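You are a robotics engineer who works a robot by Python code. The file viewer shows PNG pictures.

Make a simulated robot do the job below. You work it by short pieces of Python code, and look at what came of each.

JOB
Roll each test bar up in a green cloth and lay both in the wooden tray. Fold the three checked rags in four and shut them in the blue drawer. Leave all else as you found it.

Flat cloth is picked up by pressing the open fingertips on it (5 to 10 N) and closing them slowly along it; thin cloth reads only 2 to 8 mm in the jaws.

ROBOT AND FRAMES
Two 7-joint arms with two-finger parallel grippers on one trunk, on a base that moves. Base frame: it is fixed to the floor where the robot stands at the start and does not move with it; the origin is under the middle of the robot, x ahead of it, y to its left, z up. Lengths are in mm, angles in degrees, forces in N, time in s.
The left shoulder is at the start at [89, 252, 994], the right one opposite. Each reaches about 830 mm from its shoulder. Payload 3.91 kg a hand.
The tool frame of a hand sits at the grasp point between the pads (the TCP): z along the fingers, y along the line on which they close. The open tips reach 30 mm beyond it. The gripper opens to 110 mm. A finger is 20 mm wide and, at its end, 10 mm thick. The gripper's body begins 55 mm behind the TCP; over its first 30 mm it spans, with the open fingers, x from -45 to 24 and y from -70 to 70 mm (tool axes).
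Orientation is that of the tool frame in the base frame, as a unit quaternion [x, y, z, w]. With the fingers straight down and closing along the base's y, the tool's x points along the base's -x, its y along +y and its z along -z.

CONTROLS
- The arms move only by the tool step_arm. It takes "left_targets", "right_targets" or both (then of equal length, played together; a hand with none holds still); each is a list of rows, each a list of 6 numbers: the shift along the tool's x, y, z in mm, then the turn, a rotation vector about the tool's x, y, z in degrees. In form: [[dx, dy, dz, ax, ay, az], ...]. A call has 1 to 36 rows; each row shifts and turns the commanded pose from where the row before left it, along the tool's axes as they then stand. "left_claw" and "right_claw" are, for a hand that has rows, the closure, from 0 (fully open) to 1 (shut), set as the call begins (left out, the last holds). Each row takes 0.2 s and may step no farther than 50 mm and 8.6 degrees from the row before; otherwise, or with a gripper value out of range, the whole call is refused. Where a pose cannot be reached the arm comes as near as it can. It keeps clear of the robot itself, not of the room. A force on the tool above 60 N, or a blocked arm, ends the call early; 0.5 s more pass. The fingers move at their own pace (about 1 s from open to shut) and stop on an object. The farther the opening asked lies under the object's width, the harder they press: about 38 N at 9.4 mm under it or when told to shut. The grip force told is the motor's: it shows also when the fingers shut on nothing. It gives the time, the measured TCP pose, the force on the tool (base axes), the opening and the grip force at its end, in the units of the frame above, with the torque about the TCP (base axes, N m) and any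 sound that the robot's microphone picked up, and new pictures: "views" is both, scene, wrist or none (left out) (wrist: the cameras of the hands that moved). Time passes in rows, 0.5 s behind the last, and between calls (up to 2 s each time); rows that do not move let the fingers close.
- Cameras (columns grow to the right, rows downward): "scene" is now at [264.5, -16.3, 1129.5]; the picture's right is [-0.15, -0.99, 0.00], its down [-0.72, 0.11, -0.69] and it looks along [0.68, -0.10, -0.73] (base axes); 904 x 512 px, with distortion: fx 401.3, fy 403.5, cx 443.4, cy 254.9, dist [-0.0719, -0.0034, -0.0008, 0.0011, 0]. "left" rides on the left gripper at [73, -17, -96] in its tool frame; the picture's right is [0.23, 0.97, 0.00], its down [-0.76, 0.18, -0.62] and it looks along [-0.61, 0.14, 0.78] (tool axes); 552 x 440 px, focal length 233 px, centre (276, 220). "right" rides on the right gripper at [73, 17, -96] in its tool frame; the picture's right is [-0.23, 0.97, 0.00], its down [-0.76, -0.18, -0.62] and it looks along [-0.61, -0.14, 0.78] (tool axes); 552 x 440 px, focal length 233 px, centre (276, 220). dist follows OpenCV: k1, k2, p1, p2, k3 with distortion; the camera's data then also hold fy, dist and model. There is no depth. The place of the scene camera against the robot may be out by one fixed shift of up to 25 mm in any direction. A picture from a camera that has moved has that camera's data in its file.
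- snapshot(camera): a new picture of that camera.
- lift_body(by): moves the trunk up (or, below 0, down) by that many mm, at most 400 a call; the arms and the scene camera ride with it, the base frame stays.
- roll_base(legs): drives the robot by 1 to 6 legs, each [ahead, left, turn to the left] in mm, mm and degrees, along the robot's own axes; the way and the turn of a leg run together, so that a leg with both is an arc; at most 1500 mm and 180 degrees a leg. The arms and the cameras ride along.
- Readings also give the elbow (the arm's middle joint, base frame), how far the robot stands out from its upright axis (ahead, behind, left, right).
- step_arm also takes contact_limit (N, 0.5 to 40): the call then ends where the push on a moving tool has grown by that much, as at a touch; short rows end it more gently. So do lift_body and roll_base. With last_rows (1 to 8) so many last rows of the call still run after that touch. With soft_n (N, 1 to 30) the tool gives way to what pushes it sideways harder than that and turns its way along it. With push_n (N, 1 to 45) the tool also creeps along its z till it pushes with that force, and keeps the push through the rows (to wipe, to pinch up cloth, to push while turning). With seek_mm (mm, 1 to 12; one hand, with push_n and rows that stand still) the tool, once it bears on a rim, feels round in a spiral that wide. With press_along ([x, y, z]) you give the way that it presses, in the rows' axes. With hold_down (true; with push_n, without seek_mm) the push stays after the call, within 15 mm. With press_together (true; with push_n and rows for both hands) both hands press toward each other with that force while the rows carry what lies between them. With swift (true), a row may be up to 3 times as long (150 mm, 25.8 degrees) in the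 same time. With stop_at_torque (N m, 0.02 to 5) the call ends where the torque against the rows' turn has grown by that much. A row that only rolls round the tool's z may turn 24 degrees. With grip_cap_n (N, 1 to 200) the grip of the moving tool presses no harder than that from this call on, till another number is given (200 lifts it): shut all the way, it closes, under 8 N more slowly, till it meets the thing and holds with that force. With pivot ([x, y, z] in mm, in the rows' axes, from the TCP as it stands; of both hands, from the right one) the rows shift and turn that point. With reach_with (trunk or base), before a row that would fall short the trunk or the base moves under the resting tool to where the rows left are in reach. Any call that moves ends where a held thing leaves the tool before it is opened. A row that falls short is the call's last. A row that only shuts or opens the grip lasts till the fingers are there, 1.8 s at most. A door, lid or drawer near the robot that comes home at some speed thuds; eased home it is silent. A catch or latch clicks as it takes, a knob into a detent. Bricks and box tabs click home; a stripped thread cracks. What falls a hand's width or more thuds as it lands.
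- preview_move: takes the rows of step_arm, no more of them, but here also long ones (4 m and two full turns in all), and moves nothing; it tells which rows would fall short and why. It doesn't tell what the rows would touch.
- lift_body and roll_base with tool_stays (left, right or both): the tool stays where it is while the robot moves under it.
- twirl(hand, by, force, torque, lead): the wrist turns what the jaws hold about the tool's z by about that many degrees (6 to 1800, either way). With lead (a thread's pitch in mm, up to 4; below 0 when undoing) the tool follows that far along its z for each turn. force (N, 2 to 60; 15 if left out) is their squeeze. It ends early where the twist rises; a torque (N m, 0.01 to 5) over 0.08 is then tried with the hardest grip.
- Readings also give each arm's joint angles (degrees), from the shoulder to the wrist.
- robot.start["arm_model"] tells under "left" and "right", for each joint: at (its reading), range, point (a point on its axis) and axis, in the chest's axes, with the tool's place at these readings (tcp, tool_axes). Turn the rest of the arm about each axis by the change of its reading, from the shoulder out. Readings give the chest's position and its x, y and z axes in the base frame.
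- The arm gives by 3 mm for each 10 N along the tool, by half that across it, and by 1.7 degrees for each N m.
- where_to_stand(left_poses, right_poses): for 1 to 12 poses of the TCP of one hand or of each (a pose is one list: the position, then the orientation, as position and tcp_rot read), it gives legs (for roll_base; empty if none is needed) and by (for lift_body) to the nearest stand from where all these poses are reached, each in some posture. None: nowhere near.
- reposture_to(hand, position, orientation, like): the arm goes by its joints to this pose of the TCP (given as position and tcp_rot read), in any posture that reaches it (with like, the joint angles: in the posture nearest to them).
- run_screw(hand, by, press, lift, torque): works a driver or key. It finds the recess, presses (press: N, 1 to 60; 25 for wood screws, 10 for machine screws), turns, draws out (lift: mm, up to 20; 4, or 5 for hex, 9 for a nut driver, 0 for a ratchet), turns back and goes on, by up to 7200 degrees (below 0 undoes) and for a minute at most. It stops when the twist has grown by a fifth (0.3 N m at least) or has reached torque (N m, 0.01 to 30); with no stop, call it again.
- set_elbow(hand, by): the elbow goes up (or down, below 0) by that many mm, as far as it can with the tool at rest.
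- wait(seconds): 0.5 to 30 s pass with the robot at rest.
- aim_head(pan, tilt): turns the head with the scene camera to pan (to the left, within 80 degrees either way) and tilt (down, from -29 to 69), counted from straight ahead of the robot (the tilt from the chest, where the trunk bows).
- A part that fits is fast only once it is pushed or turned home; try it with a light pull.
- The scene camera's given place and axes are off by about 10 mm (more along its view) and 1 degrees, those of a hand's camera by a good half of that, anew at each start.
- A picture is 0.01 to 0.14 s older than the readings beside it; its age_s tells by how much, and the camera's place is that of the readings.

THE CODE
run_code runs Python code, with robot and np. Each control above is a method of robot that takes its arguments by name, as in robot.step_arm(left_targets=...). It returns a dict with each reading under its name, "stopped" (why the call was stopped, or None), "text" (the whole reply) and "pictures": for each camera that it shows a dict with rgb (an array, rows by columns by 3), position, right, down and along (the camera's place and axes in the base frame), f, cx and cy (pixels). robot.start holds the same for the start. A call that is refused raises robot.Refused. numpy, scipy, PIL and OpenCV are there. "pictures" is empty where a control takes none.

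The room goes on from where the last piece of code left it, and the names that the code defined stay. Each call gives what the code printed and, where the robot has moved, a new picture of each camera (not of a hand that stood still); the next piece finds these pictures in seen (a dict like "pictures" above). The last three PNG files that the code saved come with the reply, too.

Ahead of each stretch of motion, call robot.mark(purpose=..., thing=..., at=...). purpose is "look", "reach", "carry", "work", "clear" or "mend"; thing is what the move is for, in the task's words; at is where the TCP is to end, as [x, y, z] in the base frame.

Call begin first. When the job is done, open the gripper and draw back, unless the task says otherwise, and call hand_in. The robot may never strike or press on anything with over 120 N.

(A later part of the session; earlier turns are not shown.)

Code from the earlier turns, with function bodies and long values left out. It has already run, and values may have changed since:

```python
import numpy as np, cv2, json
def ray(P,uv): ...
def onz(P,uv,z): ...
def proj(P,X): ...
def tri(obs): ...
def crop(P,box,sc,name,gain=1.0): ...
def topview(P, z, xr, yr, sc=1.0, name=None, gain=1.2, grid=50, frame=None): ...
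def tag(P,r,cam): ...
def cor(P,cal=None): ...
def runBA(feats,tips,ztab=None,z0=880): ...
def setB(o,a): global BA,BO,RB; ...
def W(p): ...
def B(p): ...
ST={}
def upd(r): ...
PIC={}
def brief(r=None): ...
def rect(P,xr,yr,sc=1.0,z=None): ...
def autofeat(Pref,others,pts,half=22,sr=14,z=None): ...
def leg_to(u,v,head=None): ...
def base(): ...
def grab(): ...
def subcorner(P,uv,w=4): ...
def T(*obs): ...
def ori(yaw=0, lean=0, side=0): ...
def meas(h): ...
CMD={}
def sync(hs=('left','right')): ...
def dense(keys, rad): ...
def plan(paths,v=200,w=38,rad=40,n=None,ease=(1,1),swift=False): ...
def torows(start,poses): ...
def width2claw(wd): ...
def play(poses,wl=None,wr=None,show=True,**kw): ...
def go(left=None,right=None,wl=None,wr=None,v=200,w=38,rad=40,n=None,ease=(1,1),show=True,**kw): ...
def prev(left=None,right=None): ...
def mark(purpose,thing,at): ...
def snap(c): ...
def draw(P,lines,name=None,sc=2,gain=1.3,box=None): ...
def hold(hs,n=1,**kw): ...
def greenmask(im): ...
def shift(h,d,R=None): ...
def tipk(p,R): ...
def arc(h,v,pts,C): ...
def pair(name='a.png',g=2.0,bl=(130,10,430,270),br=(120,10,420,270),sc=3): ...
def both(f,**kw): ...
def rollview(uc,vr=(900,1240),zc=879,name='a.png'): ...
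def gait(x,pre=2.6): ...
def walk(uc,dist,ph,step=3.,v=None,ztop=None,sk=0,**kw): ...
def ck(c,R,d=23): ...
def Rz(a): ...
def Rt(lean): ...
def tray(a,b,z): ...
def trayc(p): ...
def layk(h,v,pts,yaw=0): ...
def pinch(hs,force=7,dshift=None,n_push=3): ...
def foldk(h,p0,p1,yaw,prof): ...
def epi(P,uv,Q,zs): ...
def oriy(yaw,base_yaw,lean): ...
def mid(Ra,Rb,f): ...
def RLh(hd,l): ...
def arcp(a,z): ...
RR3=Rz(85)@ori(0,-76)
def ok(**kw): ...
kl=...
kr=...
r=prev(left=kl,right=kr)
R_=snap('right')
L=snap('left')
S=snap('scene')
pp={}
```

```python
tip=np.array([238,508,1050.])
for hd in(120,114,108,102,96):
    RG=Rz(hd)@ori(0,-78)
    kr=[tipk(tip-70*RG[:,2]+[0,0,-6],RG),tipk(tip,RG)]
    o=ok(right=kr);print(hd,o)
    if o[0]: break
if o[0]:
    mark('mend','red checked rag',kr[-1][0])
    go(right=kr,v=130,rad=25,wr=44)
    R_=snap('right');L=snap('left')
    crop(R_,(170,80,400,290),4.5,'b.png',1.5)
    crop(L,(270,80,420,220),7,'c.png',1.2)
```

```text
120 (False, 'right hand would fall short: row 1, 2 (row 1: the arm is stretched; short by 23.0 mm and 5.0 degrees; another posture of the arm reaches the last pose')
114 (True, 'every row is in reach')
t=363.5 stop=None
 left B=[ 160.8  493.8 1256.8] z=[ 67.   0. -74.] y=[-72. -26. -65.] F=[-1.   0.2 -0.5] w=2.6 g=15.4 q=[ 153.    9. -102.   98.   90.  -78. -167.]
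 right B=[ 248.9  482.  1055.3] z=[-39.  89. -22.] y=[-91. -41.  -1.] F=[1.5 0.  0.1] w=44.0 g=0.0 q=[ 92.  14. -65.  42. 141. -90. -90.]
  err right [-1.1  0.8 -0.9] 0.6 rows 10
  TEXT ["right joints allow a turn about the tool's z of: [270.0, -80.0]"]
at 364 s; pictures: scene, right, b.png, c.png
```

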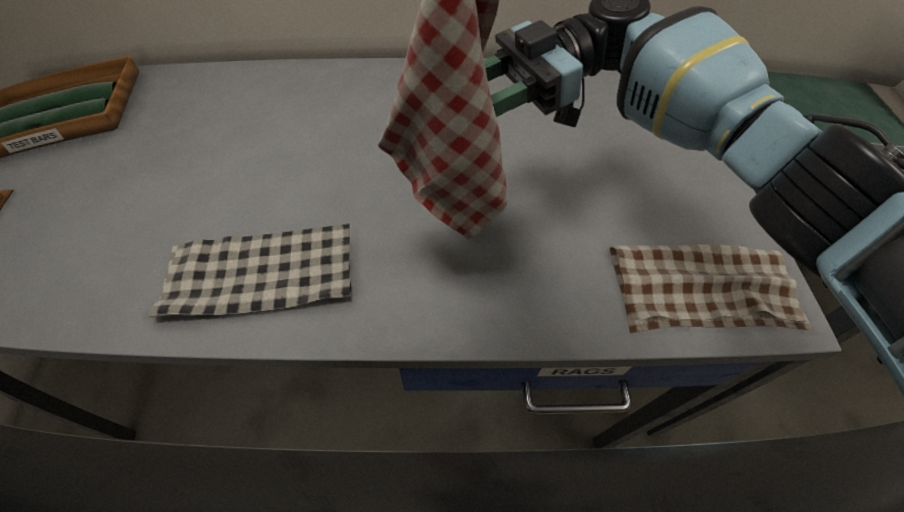

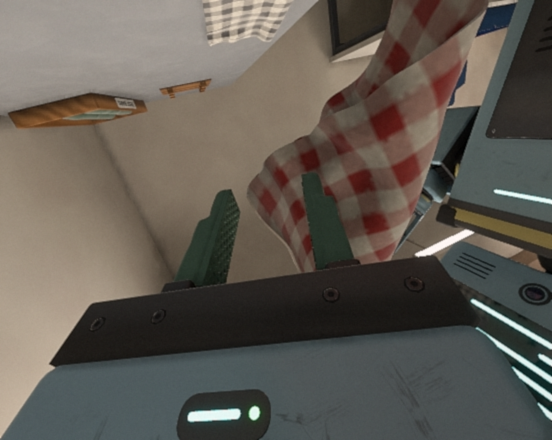

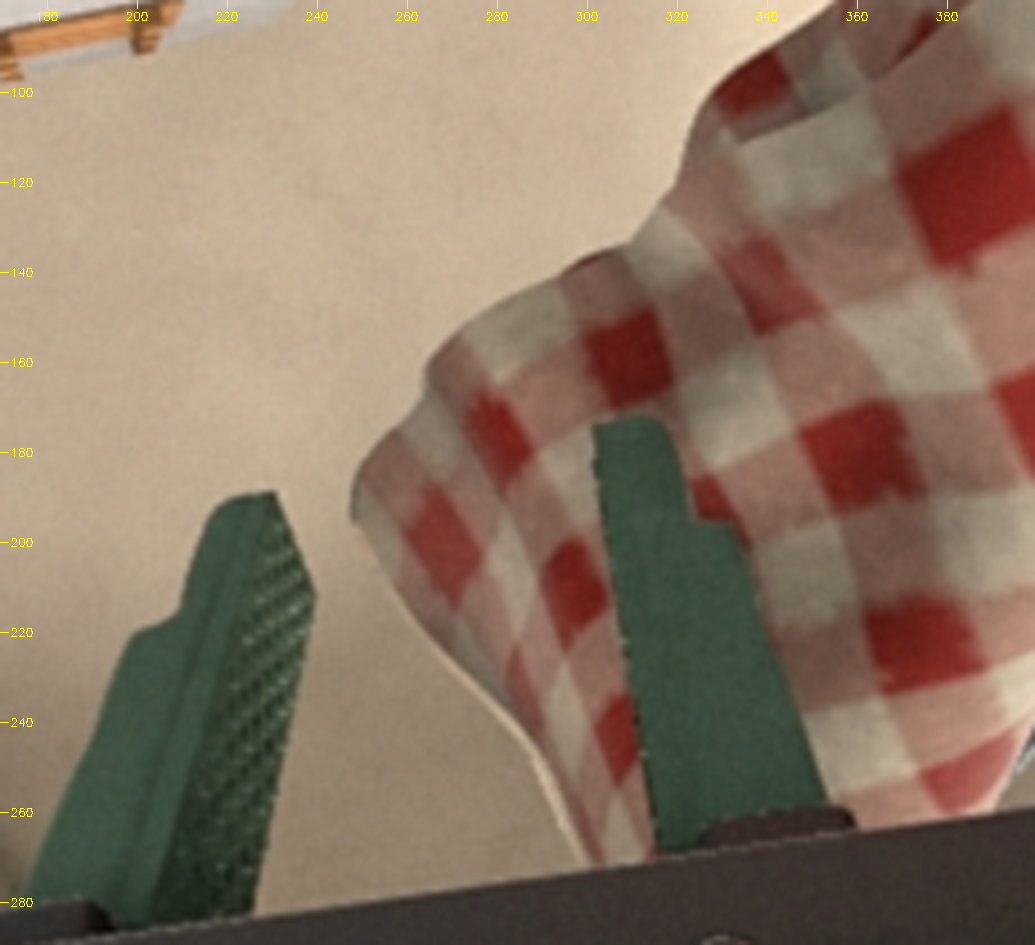

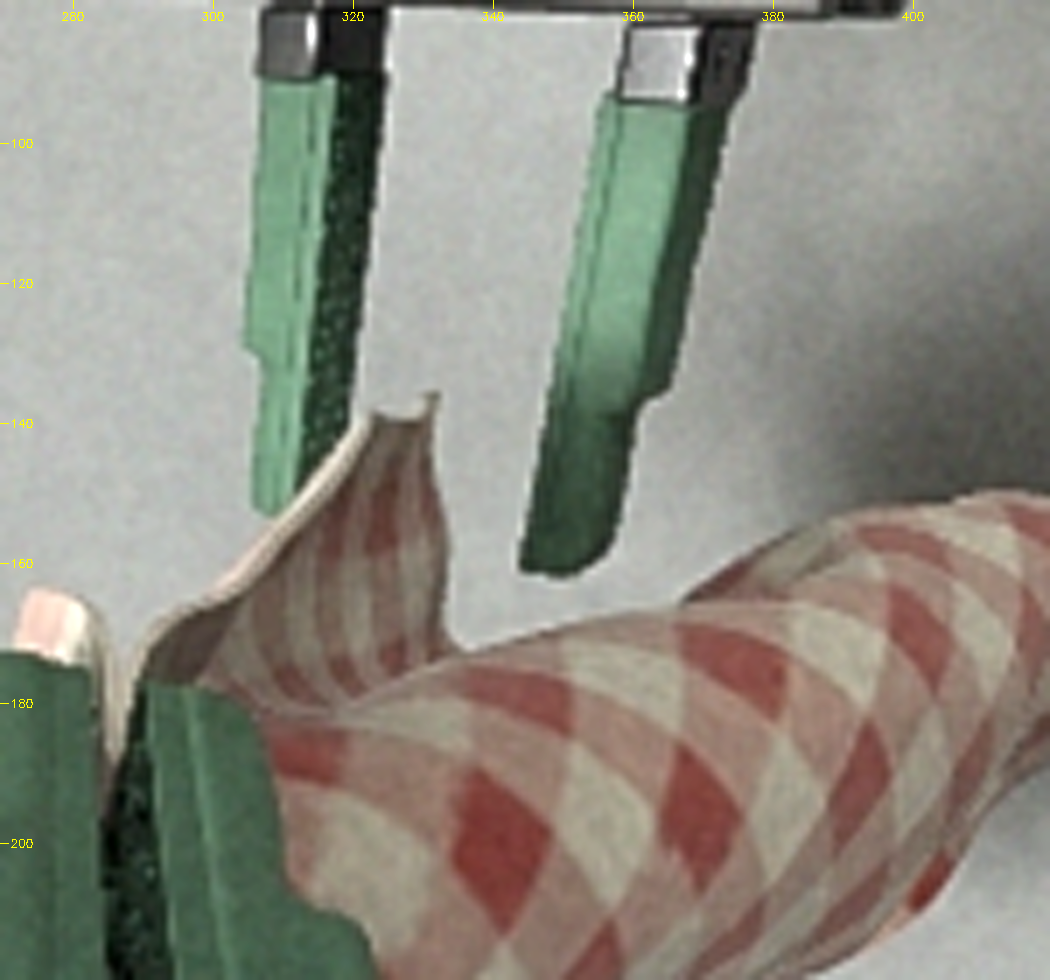

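```python
mark('mend','red checked rag',[190,352,1176])
hold(['right'],1,wr=0)
Rl0=CMD['left'][1];Rl1=ori(-180,-65);Rr0=CMD['right'][1];Rr1=ori(90,-10)
kl=[tipk([188,520,1205],mid(Rl0,Rl1,.5)),tipk([195,545,1155],Rl1)]
kr=[tipk([215,410,1075],mid(Rr0,Rr1,.5)),tipk([195,354,1146],Rr1)]
r=prev(left=kl,right=kr)
if 'every row' in r['text'] and ST['right_gripper_width']>0.3:
    go(left=kl,right=kr,w=36,rad=60)
    S=snap('scene');R_=snap('right');L=snap('left')
    crop(S,(330,0,700,300),3,'a.png',1.8)
```

```text
t=364.4 stop=None
 left B=[ 160.8  493.9 1257. ] z=[ 67.   0. -74.] y=[-72. -26. -65.] F=[-1.   0.2 -0.5] w=2.6 g=15.1 q=[ 153.    9. -102.   98.   90.  -78. -167.]
 right B=[ 249.   481.8 1054.8] z=[-40.  89. -22.] y=[-91. -41.  -0.] F=[1.5 0.1 0.1] w=1.9 g=38.0 q=[ 92.  14. -65.  42. 141. -90. -90.]
  err right [-1.   0.6 -1.4] 0.6 rows 1
  TEXT ["right joints allow a turn about the tool's z of: [270.0, -80.0]"]
every row is in reach
t=367.9 stop=None
 left B=[ 168.7  543.7 1167.4] z=[ 90.   0. -43.] y=[  -0. -100.   -0.] F=[-0.8 -0.  -0.8] w=2.6 g=15.4 q=[ 141.   16. -109.  122.   47.  -86.  -67.]
 right B=[ 188.4  354.5 1174.3] z=[ 18.  -0. -98.] y=[-98.  -1. -18.] F=[ 0.2 -0.1  0.2] w=1.9 g=38.0 q=[130.  34. -89.  95.  98. -96. -29.]
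  err left [ 0.9 -1.3 -0.3] 0.4 rows 14
  err right [-1.3  0.5 -1.2] 0.5 rows 14
  TEXT ["left joints allow a turn about the tool's z of: [120.0, -330.0]", "right joints allow a turn about the tool's z of: [200.0, -140.0]"]
at 368 s; pictures: scene, right, left, a.png
```

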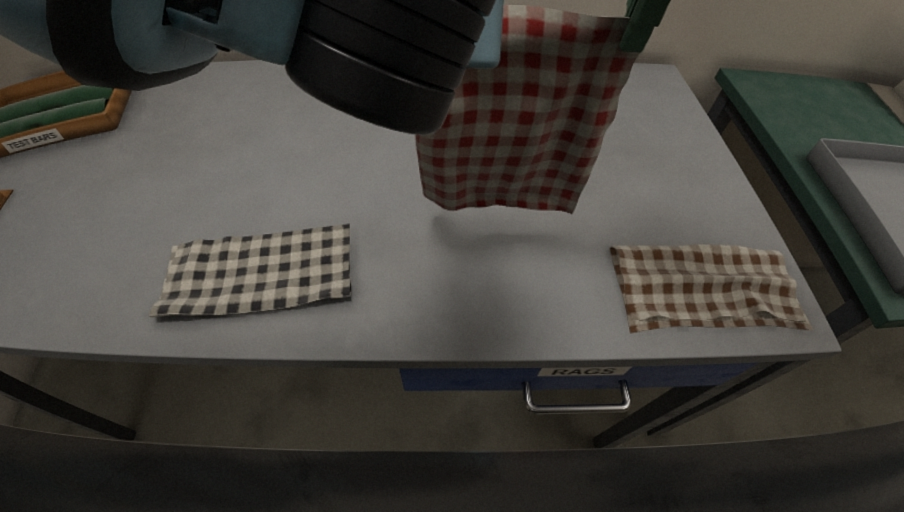

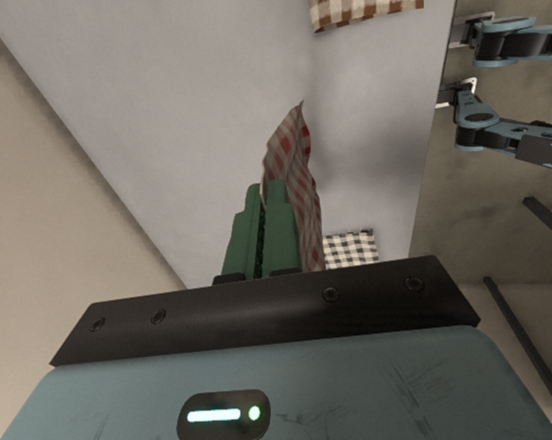

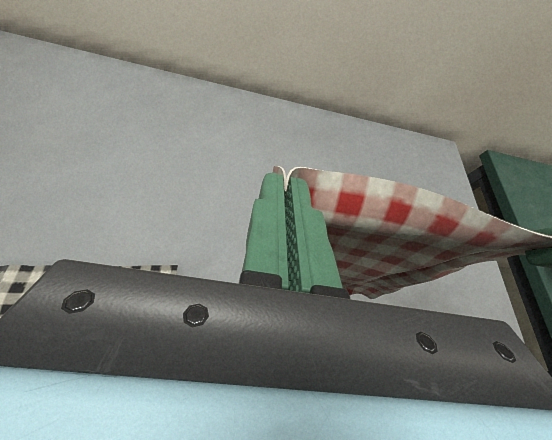

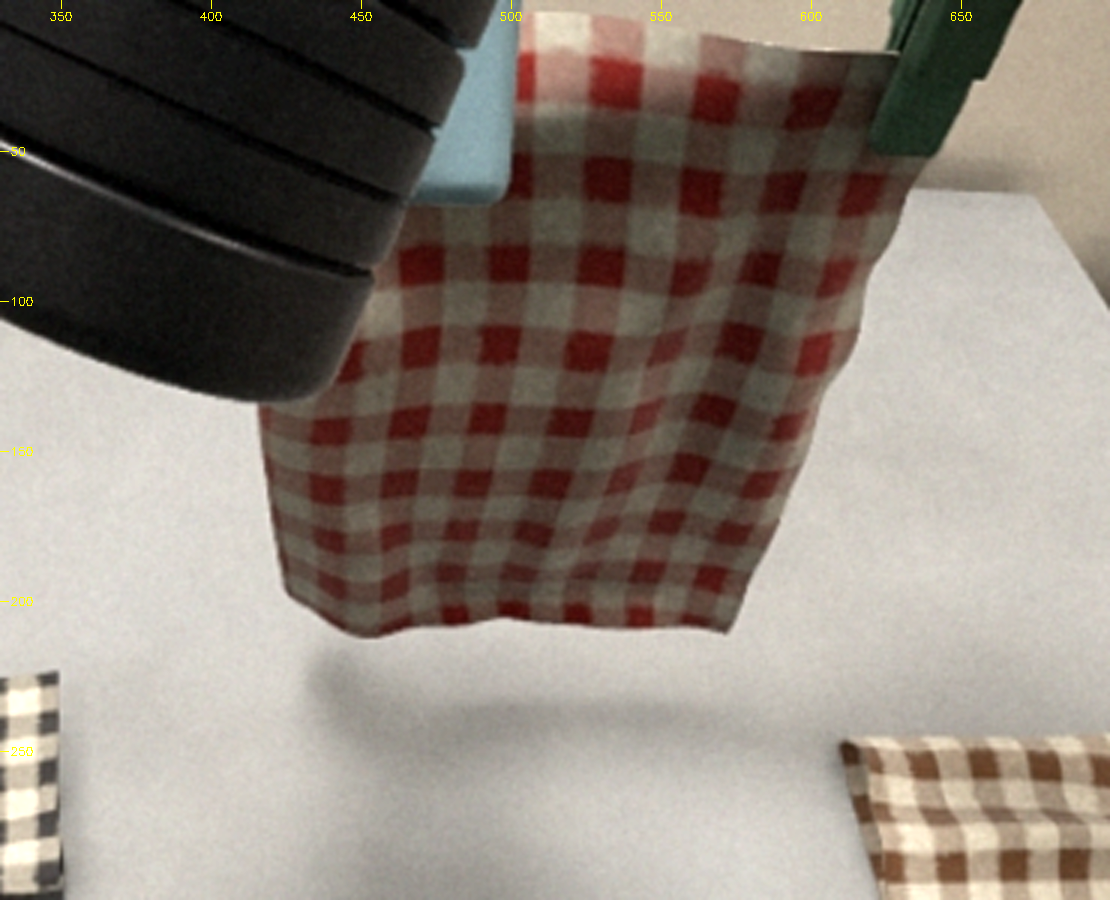

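```python
for lastl in(-36,-32,-28):
    pts=[(235,250,-64,-10),(208,215,-60,-12),(138,168,-48,-15),(66,112,lastl,-12)]
    kl=[tipk([u,551,863+h+8],ori(-180,ll)) for u,h,ll,lr in pts]
    kr=[tipk([u,353,863+h],ori(90,lr)) for u,h,ll,lr in pts]
    o=ok(left=kl,right=kr);print(lastl,o)
    if o[0]: break
if o[0]:
    mark('work','red checked rag',kr[-1][0])
    go(left=kl,right=kr,v=130,rad=30)
    R_=snap('right');S=snap('scene');L=snap('left')
    _=topview(cor(L),864,(0,240),(310,640),3,'t.png',grid=20,frame=W,gain=1.4)
```

```text
-36 (True, 'every row is in reach')
t=371.9 stop=None
 left B=[  48.9  548.9 1007.5] z=[ 59.  -1. -81.] y=[  -0. -100.    1.] F=[-0.8 -5.7  0.1] w=2.6 g=15.2 q=[ 126.   13. -111.  132.   59.  -85.  -56.]
 right B=[  59.9  353.9 1002.1] z=[ 21.   0. -98.] y=[-98.  -0. -21.] F=[ 0.4  5.4 -0.1] w=1.9 g=37.9 q=[117.  45. -99. 132.  78. -83.  -2.]
  err left [ 0.6 -2.1  0.2] 0.6 rows 12
  err right [ 0.2  0.9 -2.2] 0.3 rows 12
  TEXT ["left joints allow a turn about the tool's z of: [130.0, -250.0]", "right joints allow a turn about the tool's z of: [180.0, -170.0]"]
at 372 s; pictures: scene, right, left, t.png
```

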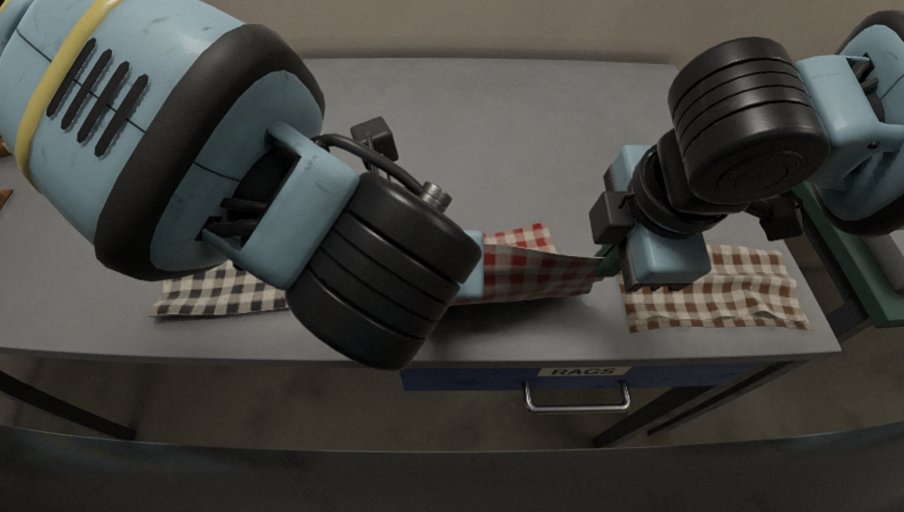

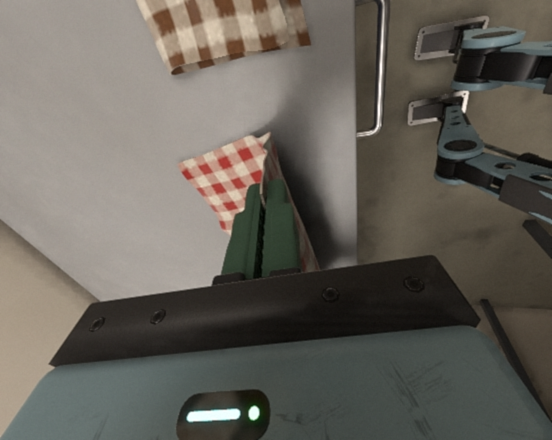

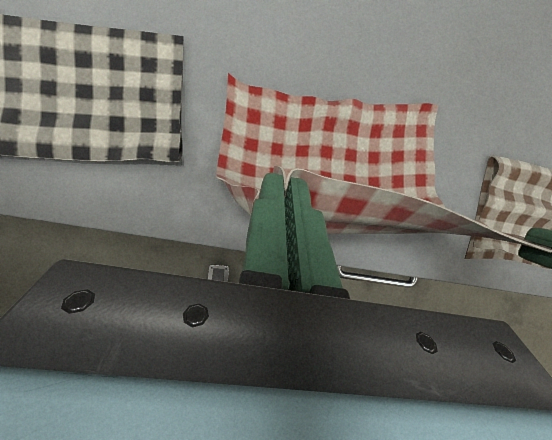

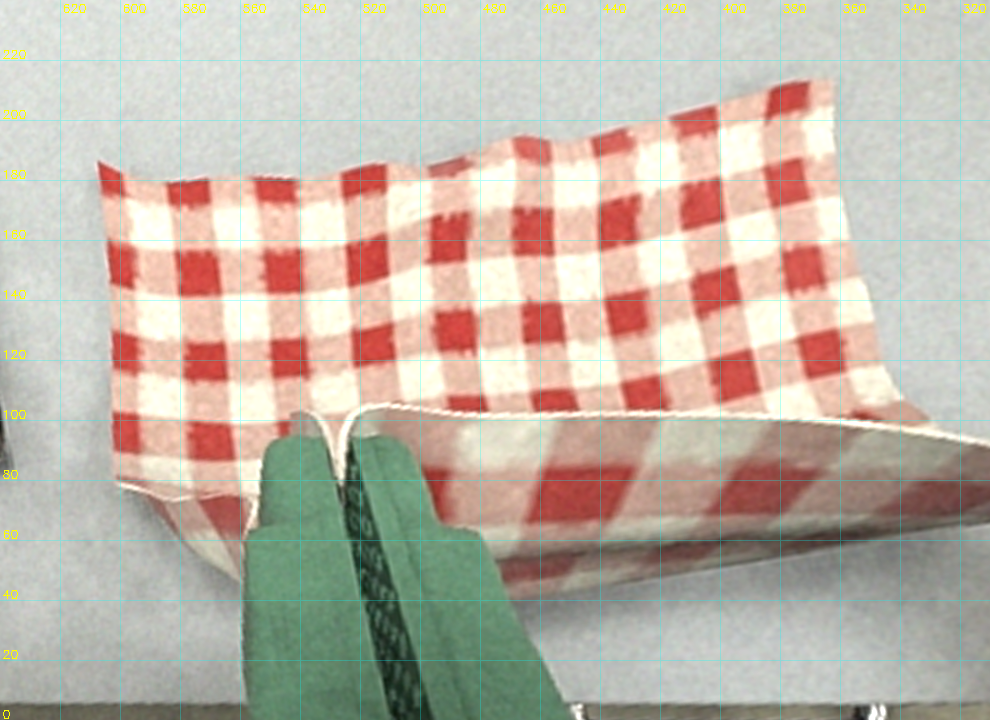

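```python
print(B(onz(cor(R_),(180,161),864)),B(onz(cor(S),(543,222),864)))
PL=[(99,551,108,-36,-178),(133,557,84,-30,-176),(157,561,50,-18,-174),(170,564,7,0,-173.5)]
PR=[(106,360,104,2,92),(143,366,82,16,94),(168,371,50,28,96),(182,374,17,35,96.5)]
kl=[tipk([u,v,864+h],oriy(y,-180,l)) for u,v,h,l,y in PL]
kr=[tipk([u,v,863+h],oriy(y,90,l)) for u,v,h,l,y in PR]
r=prev(left=kl,right=kr)
if 'every row' in r['text']:
    mark('work','red checked rag',kr[-1][0])
    go(left=kl,right=kr,v=120,rad=30)
    snap('right');snap('scene');snap('left')
    crop(PIC['scene'],(340,150,660,400),3.5,'a.png',1.8)
    crop(PIC['left'],(100,20,552,320),2.5,'b.png',1.5)
```

```text
[210.5 368.3 864. ] [219.2 375.3 864. ]
every row is in reach
t=374.8 stop=None
 left B=[169.7 562.5 901.1] z=[   0.   -1. -100.] y=[ 11. -99.   1.] F=[-0.5  0.9  0. ] w=2.6 g=14.9 q=[ 111.   15. -109.   86.   92.  -71. -103.]
 right B=[198.7 375.1 902.8] z=[-57.  -7. -82.] y=[-82.  -9.  57.] F=[-0.4  0.   0.9] w=1.9 g=38.4 q=[ 100.    8. -100.   42.  108. -106.  -62.]
  err left [-0.3 -1.5  0.1] 0.4 rows 11
  err right [-0.4 -0.8 -1.8] 0.4 rows 11
  TEXT ["left joints allow a turn about the tool's z of: [60.0, -290.0]", "right joints allow a turn about the tool's z of: [240.0, -110.0]"]
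at 375 s; pictures: scene, right, left, a.png, b.png
```

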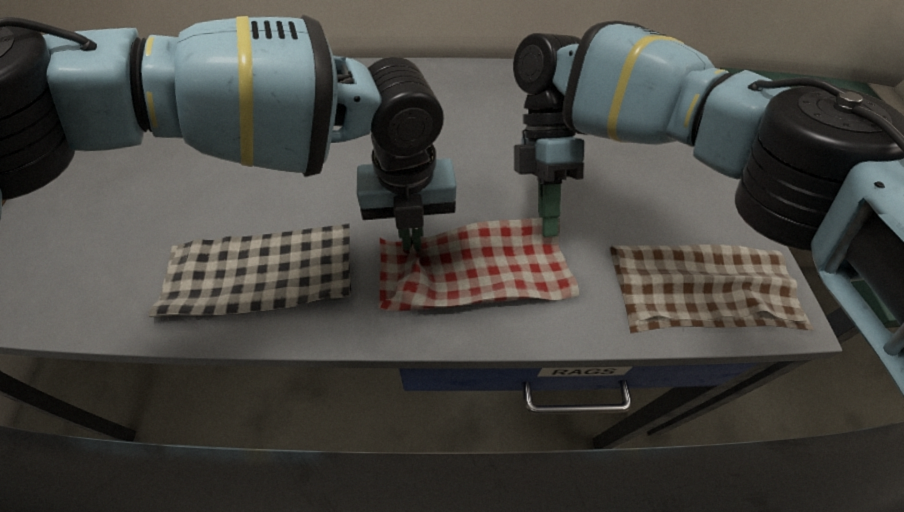

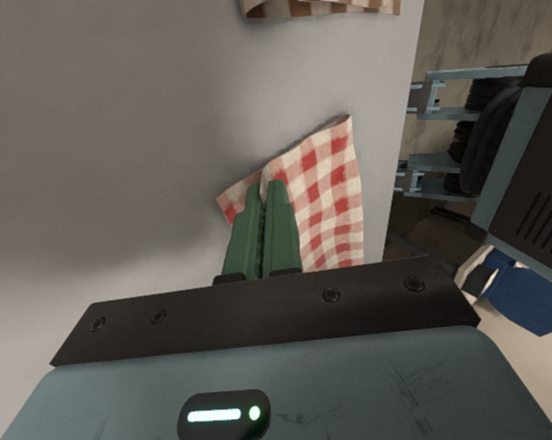

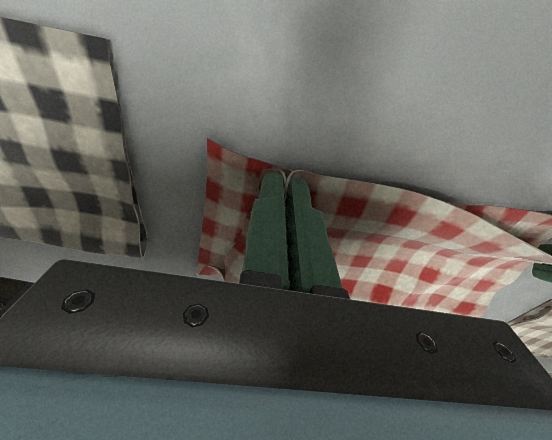

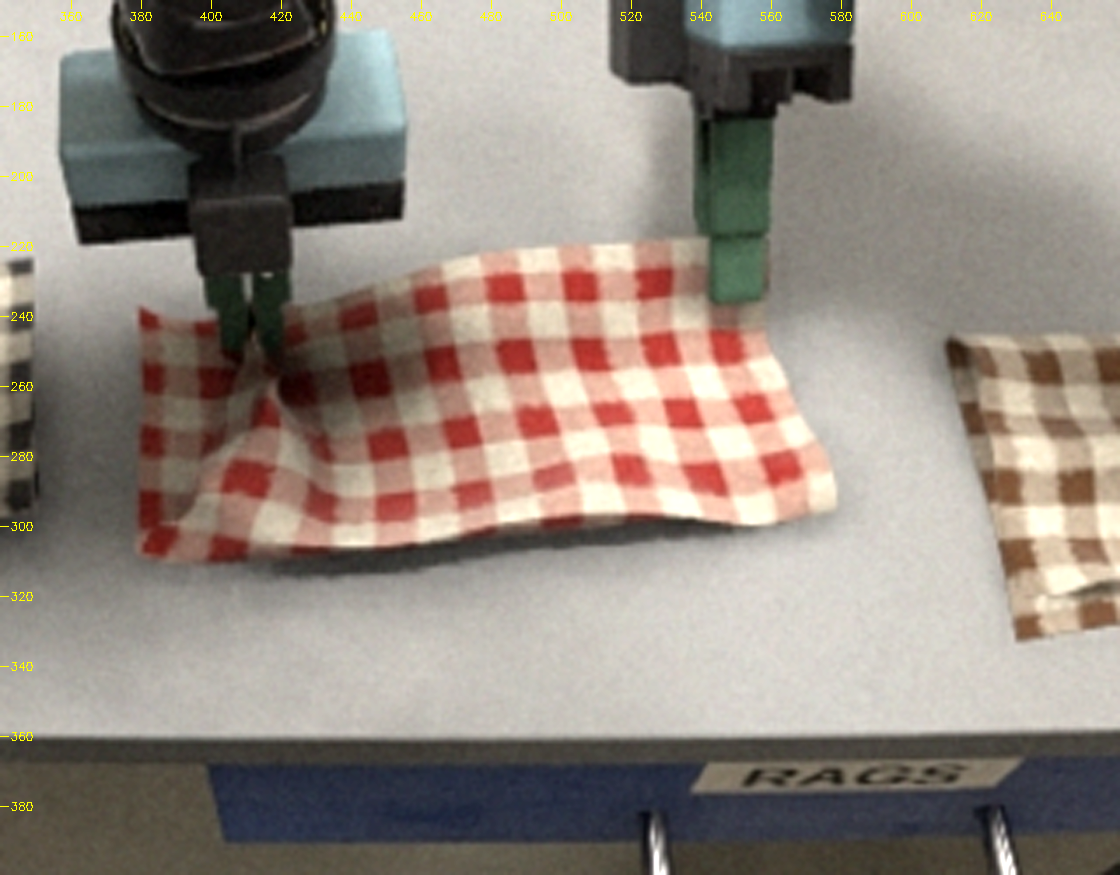

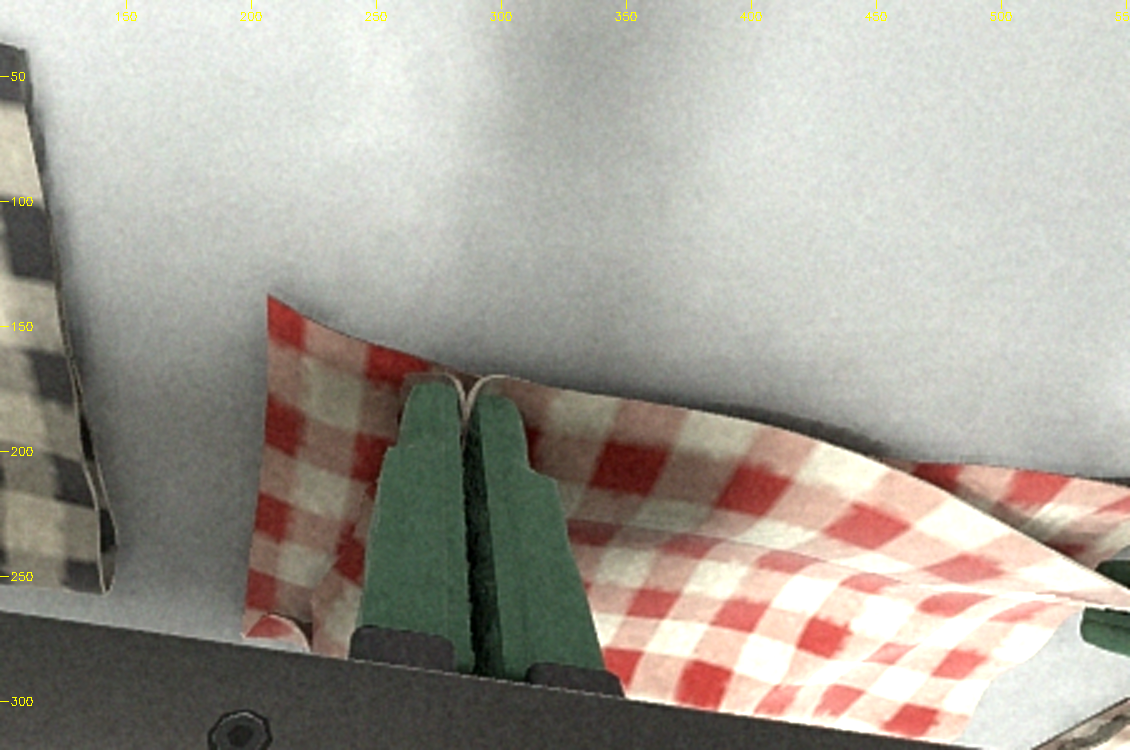

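```python
t_=np.array([-.113,.994,0])
mark('clear','red checked rag',[165,590,970])
go(left=[(np.array([169.5,567,895.2]),CMD['left'][1])],n=1,ease=(0,0),show=False)
Rr=CMD['right'][1]
pl=[shift('left',t_*d) for d in(8,16,18)]
pr=[shift('right',-Rr[:,2]*d+[0,-s,0]) for d,s in((0,0),(4,1),(12,6))]
play({'left':pl,'right':pr},wl=38,wr=14)
tp=CMD['right'][0]+30*Rr[:,2]
kl=[shift('left',[0,2,25]),(np.array([160,600,975.]),ori(-165)),(np.array([150,620,1000.]),ori(-150))]
kr=[tipk(tp+[4,-24,3],oriy(96,90,31)),tipk(tp+[-5,-45,35],oriy(94,90,16)),(np.array([140,315,1000.]),ori(80,0))]
r=prev(left=kl,right=kr)
if 'every row' in r['text']:
    go(left=kl,right=kr,v=150,rad=20)
    S=snap('scene');snap('left');snap('right')
    _=topview(cor(S),866,(0,260),(0,940),1.5,'t.png',grid=20,frame=W,gain=1.6)
```

```text
TEXT ["left joints allow a turn about the tool's z of: [60.0, -290.0]"]
t=376.3 stop=None
 left B=[168.  583.5 896.1] z=[  -0.   -0. -100.] y=[ 11. -99.   0.] F=[-0.6 -0.1  2.6] w=37.7 g=0.1 q=[ 110.   18. -109.   88.   91.  -71. -104.]
 right B=[205.8 369.9 913.5] z=[-56.  -7. -82.] y=[-82.  -9.  57.] F=[-0.4 -0.1  0.9] w=14.1 g=0.1 q=[ 101.    8. -100.   40.  108. -108.  -64.]
  err left [ 0.5 -1.4  0.9] 0.3 rows 3
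  err right [-0.2 -0.8 -0.9] 0.6 rows 3
  TEXT ["left joints allow a turn about the tool's z of: [60.0, -290.0]", "right joints allow a turn about the tool's z of: [240.0, -110.0]"]
every row is in reach
t=378.3 stop=None
 left B=[ 149.7  619.3 1000.3] z=[   0.   -0. -100.] y=[ 50. -87.   0.] F=[-0.7  0.5  0.1] w=37.7 g=0.1 q=[ 121.   27. -105.   99.   98.  -78.  -80.]
 right B=[139.2 315.1 999.3] z=[   0.   -0. -100.] y=[-99.  17.  -1.] F=[-0.1 -0.1  0.3] w=14.1 g=0.1 q=[ 118.   44. -101.  108.   93.  -83.  -17.]
  err left [-0.3 -0.7  0.3] 0.3 rows 8
  err right [-0.8  0.1 -0.7] 0.4 rows 8
  TEXT ["left joints allow a turn about the tool's z of: [90.0, -270.0]", "right joints allow a turn about the tool's z of: [190.0, -150.0]"]
at 378 s; pictures: scene, right, left, t.png
```

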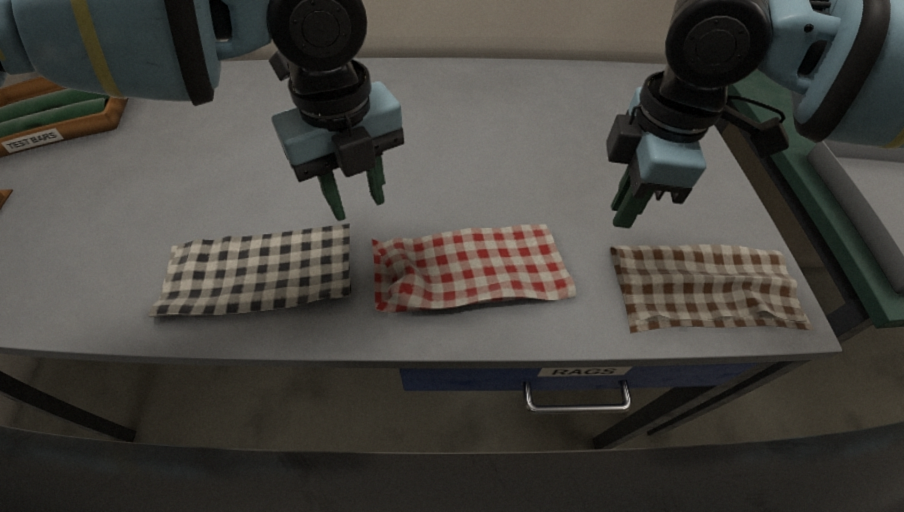

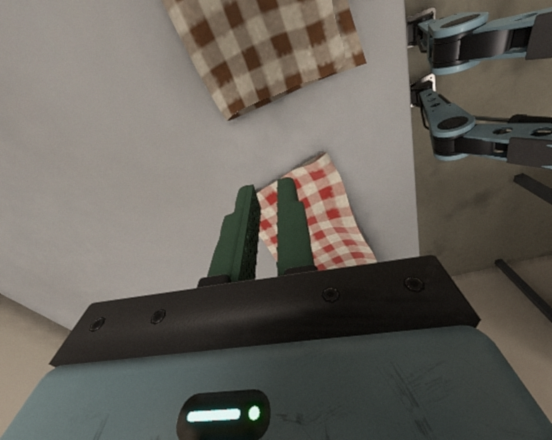

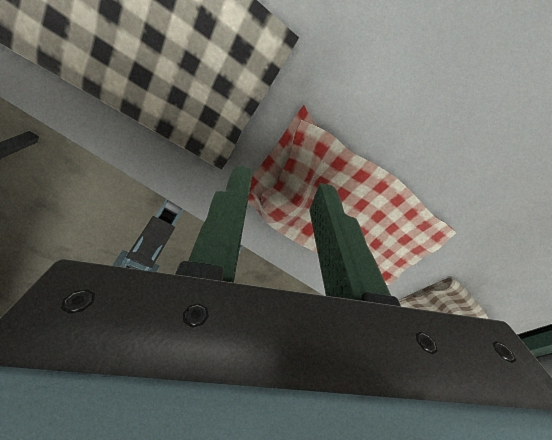

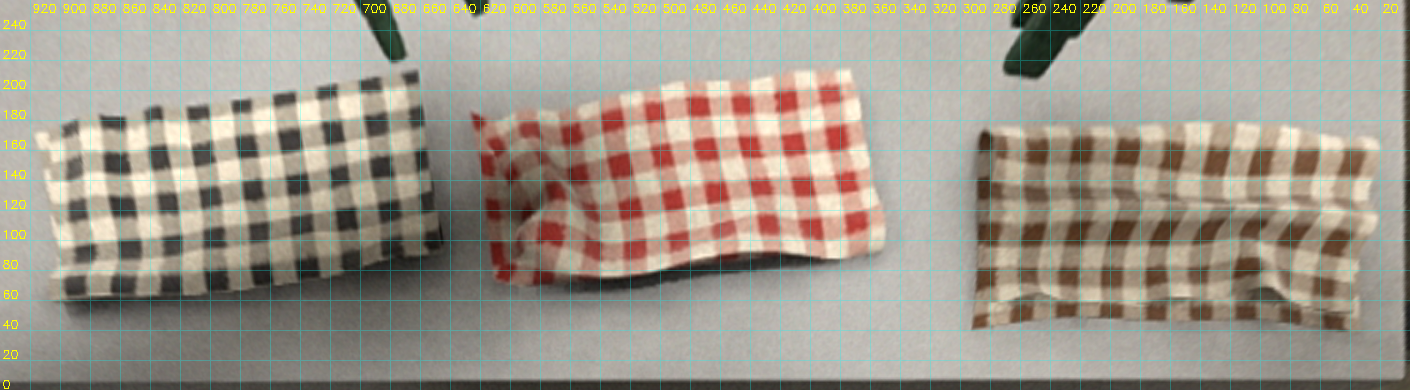

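```python
L=PIC['left']
crop(L,(225,90,385,260),6,'a.png',1.5)
crop(S,(360,215,470,325),9,'b.png',1.6)
```

```text
at 378 s; pictures: a.png, b.png
```

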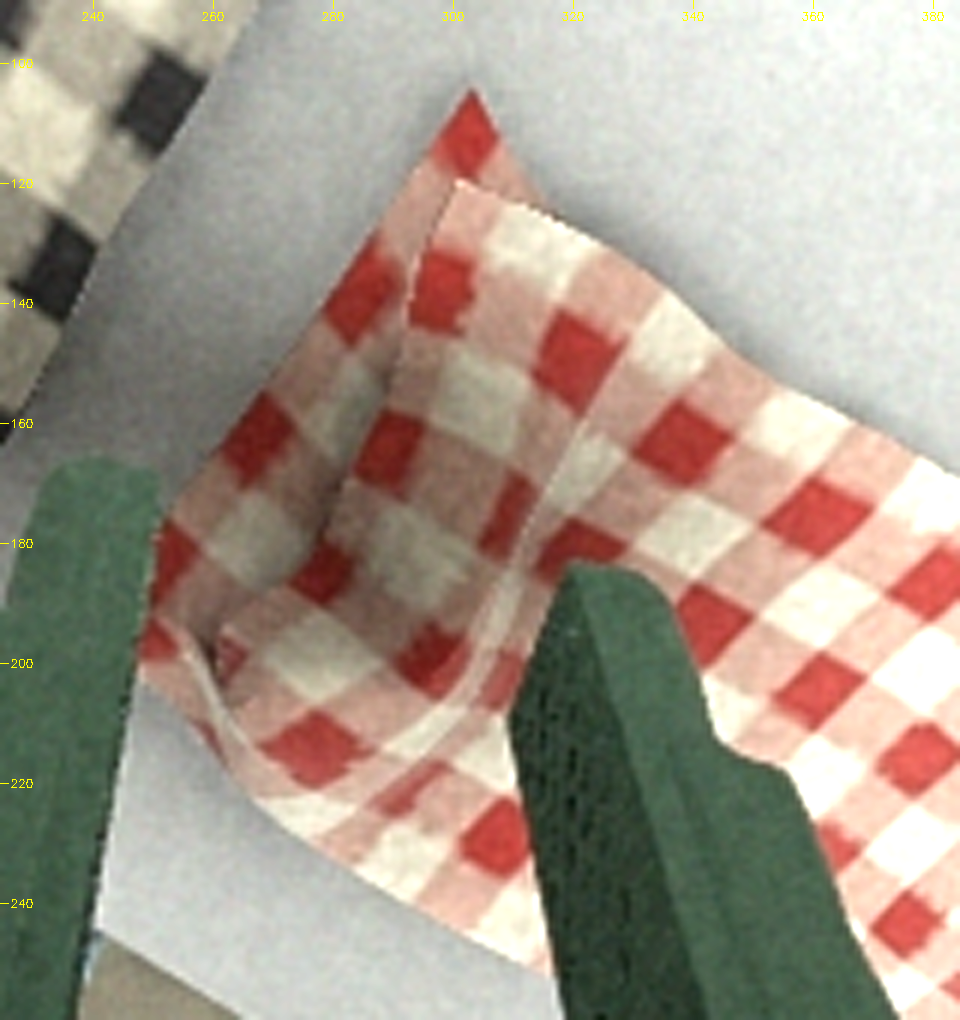

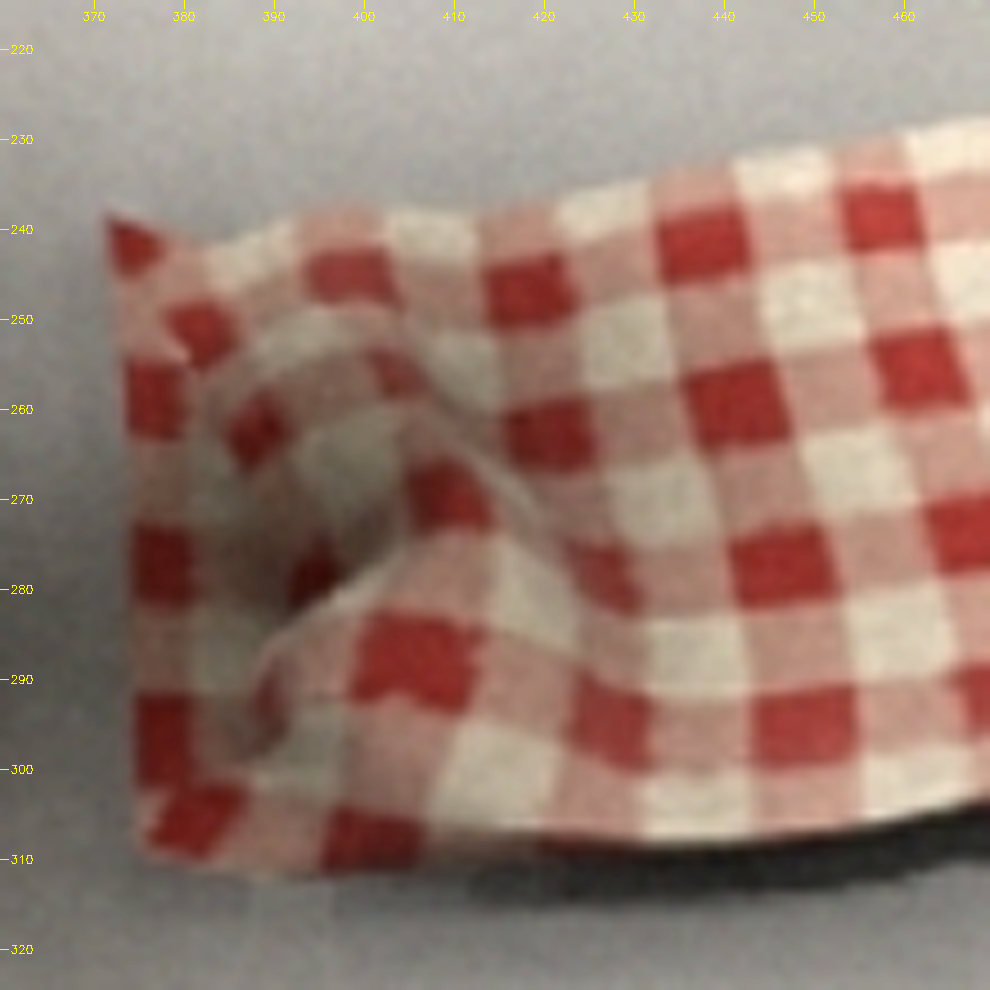

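```python
Rw=ori(-100)
kl=[(np.array([128,555,945.]),ori(-115)),(np.array([119,538,903.]),Rw),(np.array([117,555,899.]),Rw),(np.array([112,603,898.5]),Rw),(np.array([111,616,902.]),Rw),(np.array([111,625,930.]),Rw),(np.array([115,635,990.]),Rw)]
r=prev(left=kl)
if 'every row' in r['text']:
    mark('work','red checked rag',[112,610,899])
    go(left=kl,v=110,rad=12,wl=22)
    S=snap('scene');L=snap('left')
    crop(S,(340,200,600,330),4.5,'b.png',1.6)
    crop(L,(150,70,400,290),4.5,'a.png',1.5)
```

```text
every row is in reach
t=382.1 stop=None
 left B=[115.1 633.8 990.7] z=[  -0.    0. -100.] y=[ 98. -17.  -0.] F=[-0.4  0.2  0.1] w=21.8 g=0.0 q=[ 125.   30. -110.  108.   98.  -74.  -25.]
 right B=[139.5 315.  999.3] z=[   0.   -0. -100.] y=[-99.  17.  -0.] F=[-0.1 -0.2  0.5] w=14.1 g=0.0 q=[ 118.   44. -101.  108.   93.  -83.  -17.]
  err left [ 0.1 -1.2  0.7] 0.1 rows 16
  TEXT ["left joints allow a turn about the tool's z of: [140.0, -200.0]"]
at 382 s; pictures: scene, left, b.png, a.png
```

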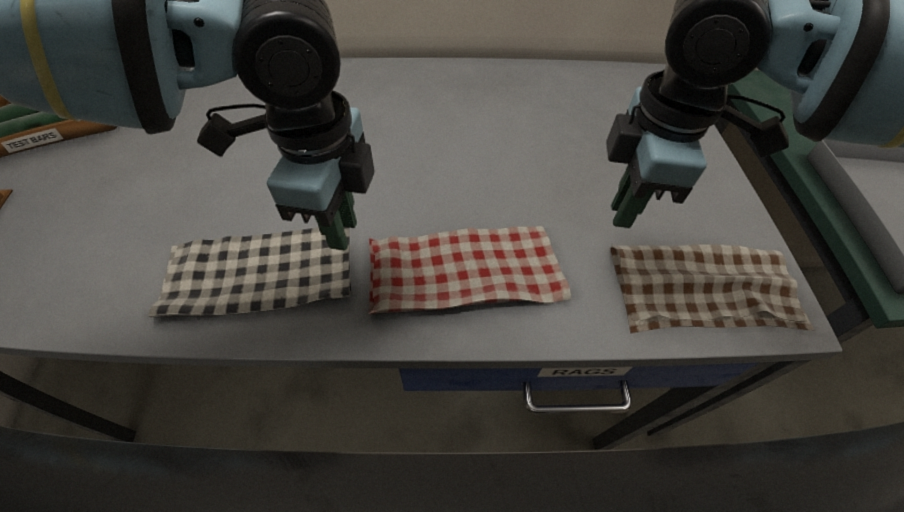

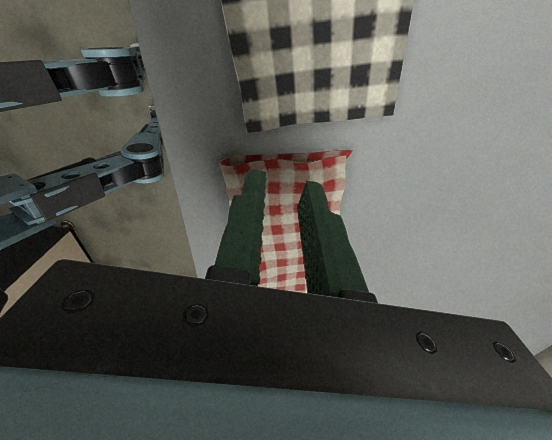

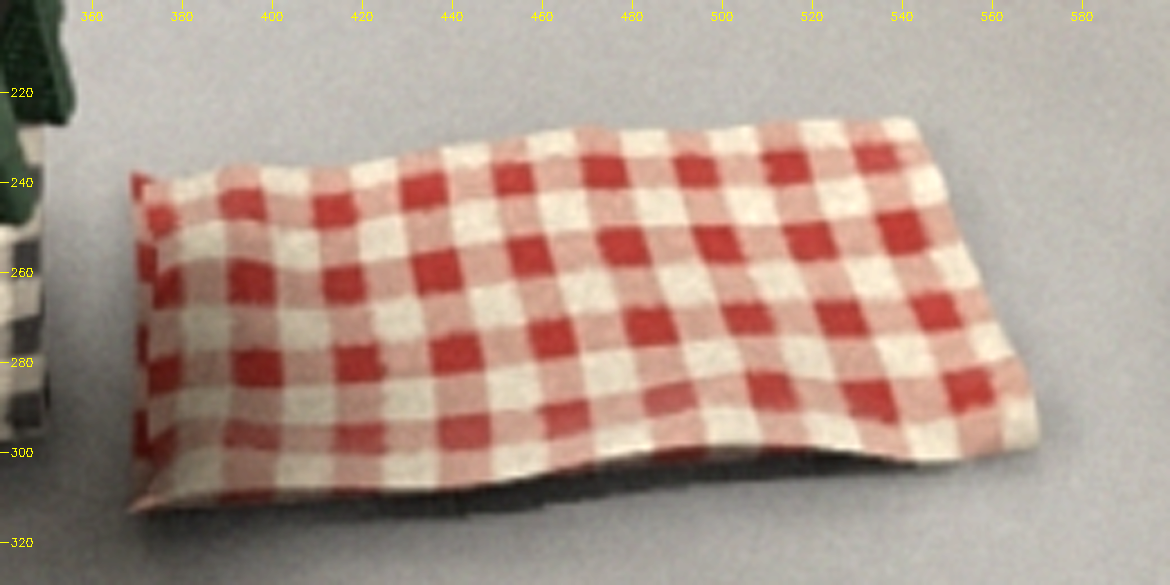

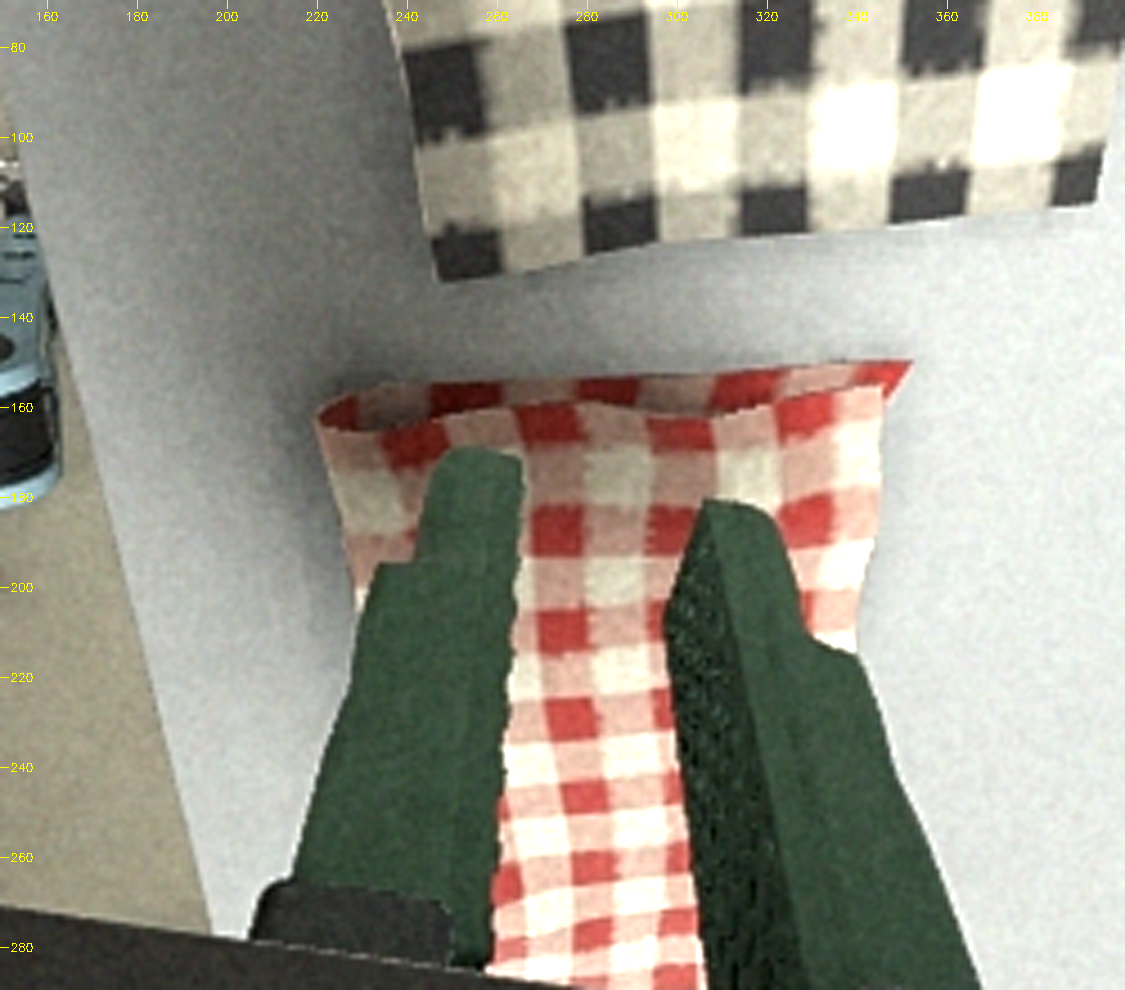

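```python
S0=PIC['scene']
mark('reach','blue drawer',[-40,335,780])
upd(robot.roll_base(legs=[leg_to(-450,530)]));sync();print(base());brief()
S=PIC['scene'];R_=snap('right')
crop(S0,(500,350,660,430),6,'a.png',1.8)
crop(S,(470,270,660,370),5,'b.png',1.8)
print(ST['stands out'])
```

```text
(array([-454.3,  528.7]), np.float64(-0.01))
t=383.8 stop=None
 left B=[ -7.2 648.3 990.8] z=[   0.    0. -100.] y=[ 98. -18.   0.] F=[-0.7  1.  -0.1] w=21.8 g=0.0 q=[ 125.   30. -110.  108.   98.  -74.  -25.]
 right B=[ 16.9 329.  999.6] z=[   0.   -0. -100.] y=[-99.  17.  -0.] F=[ 0.1 -0.4  0.3] w=14.1 g=0.1 q=[ 118.   44. -101.  108.   93.  -83.  -17.]
[530.0, 280.0, 470.0, 530.0]
at 384 s; pictures: scene, right, left, a.png, b.png
```

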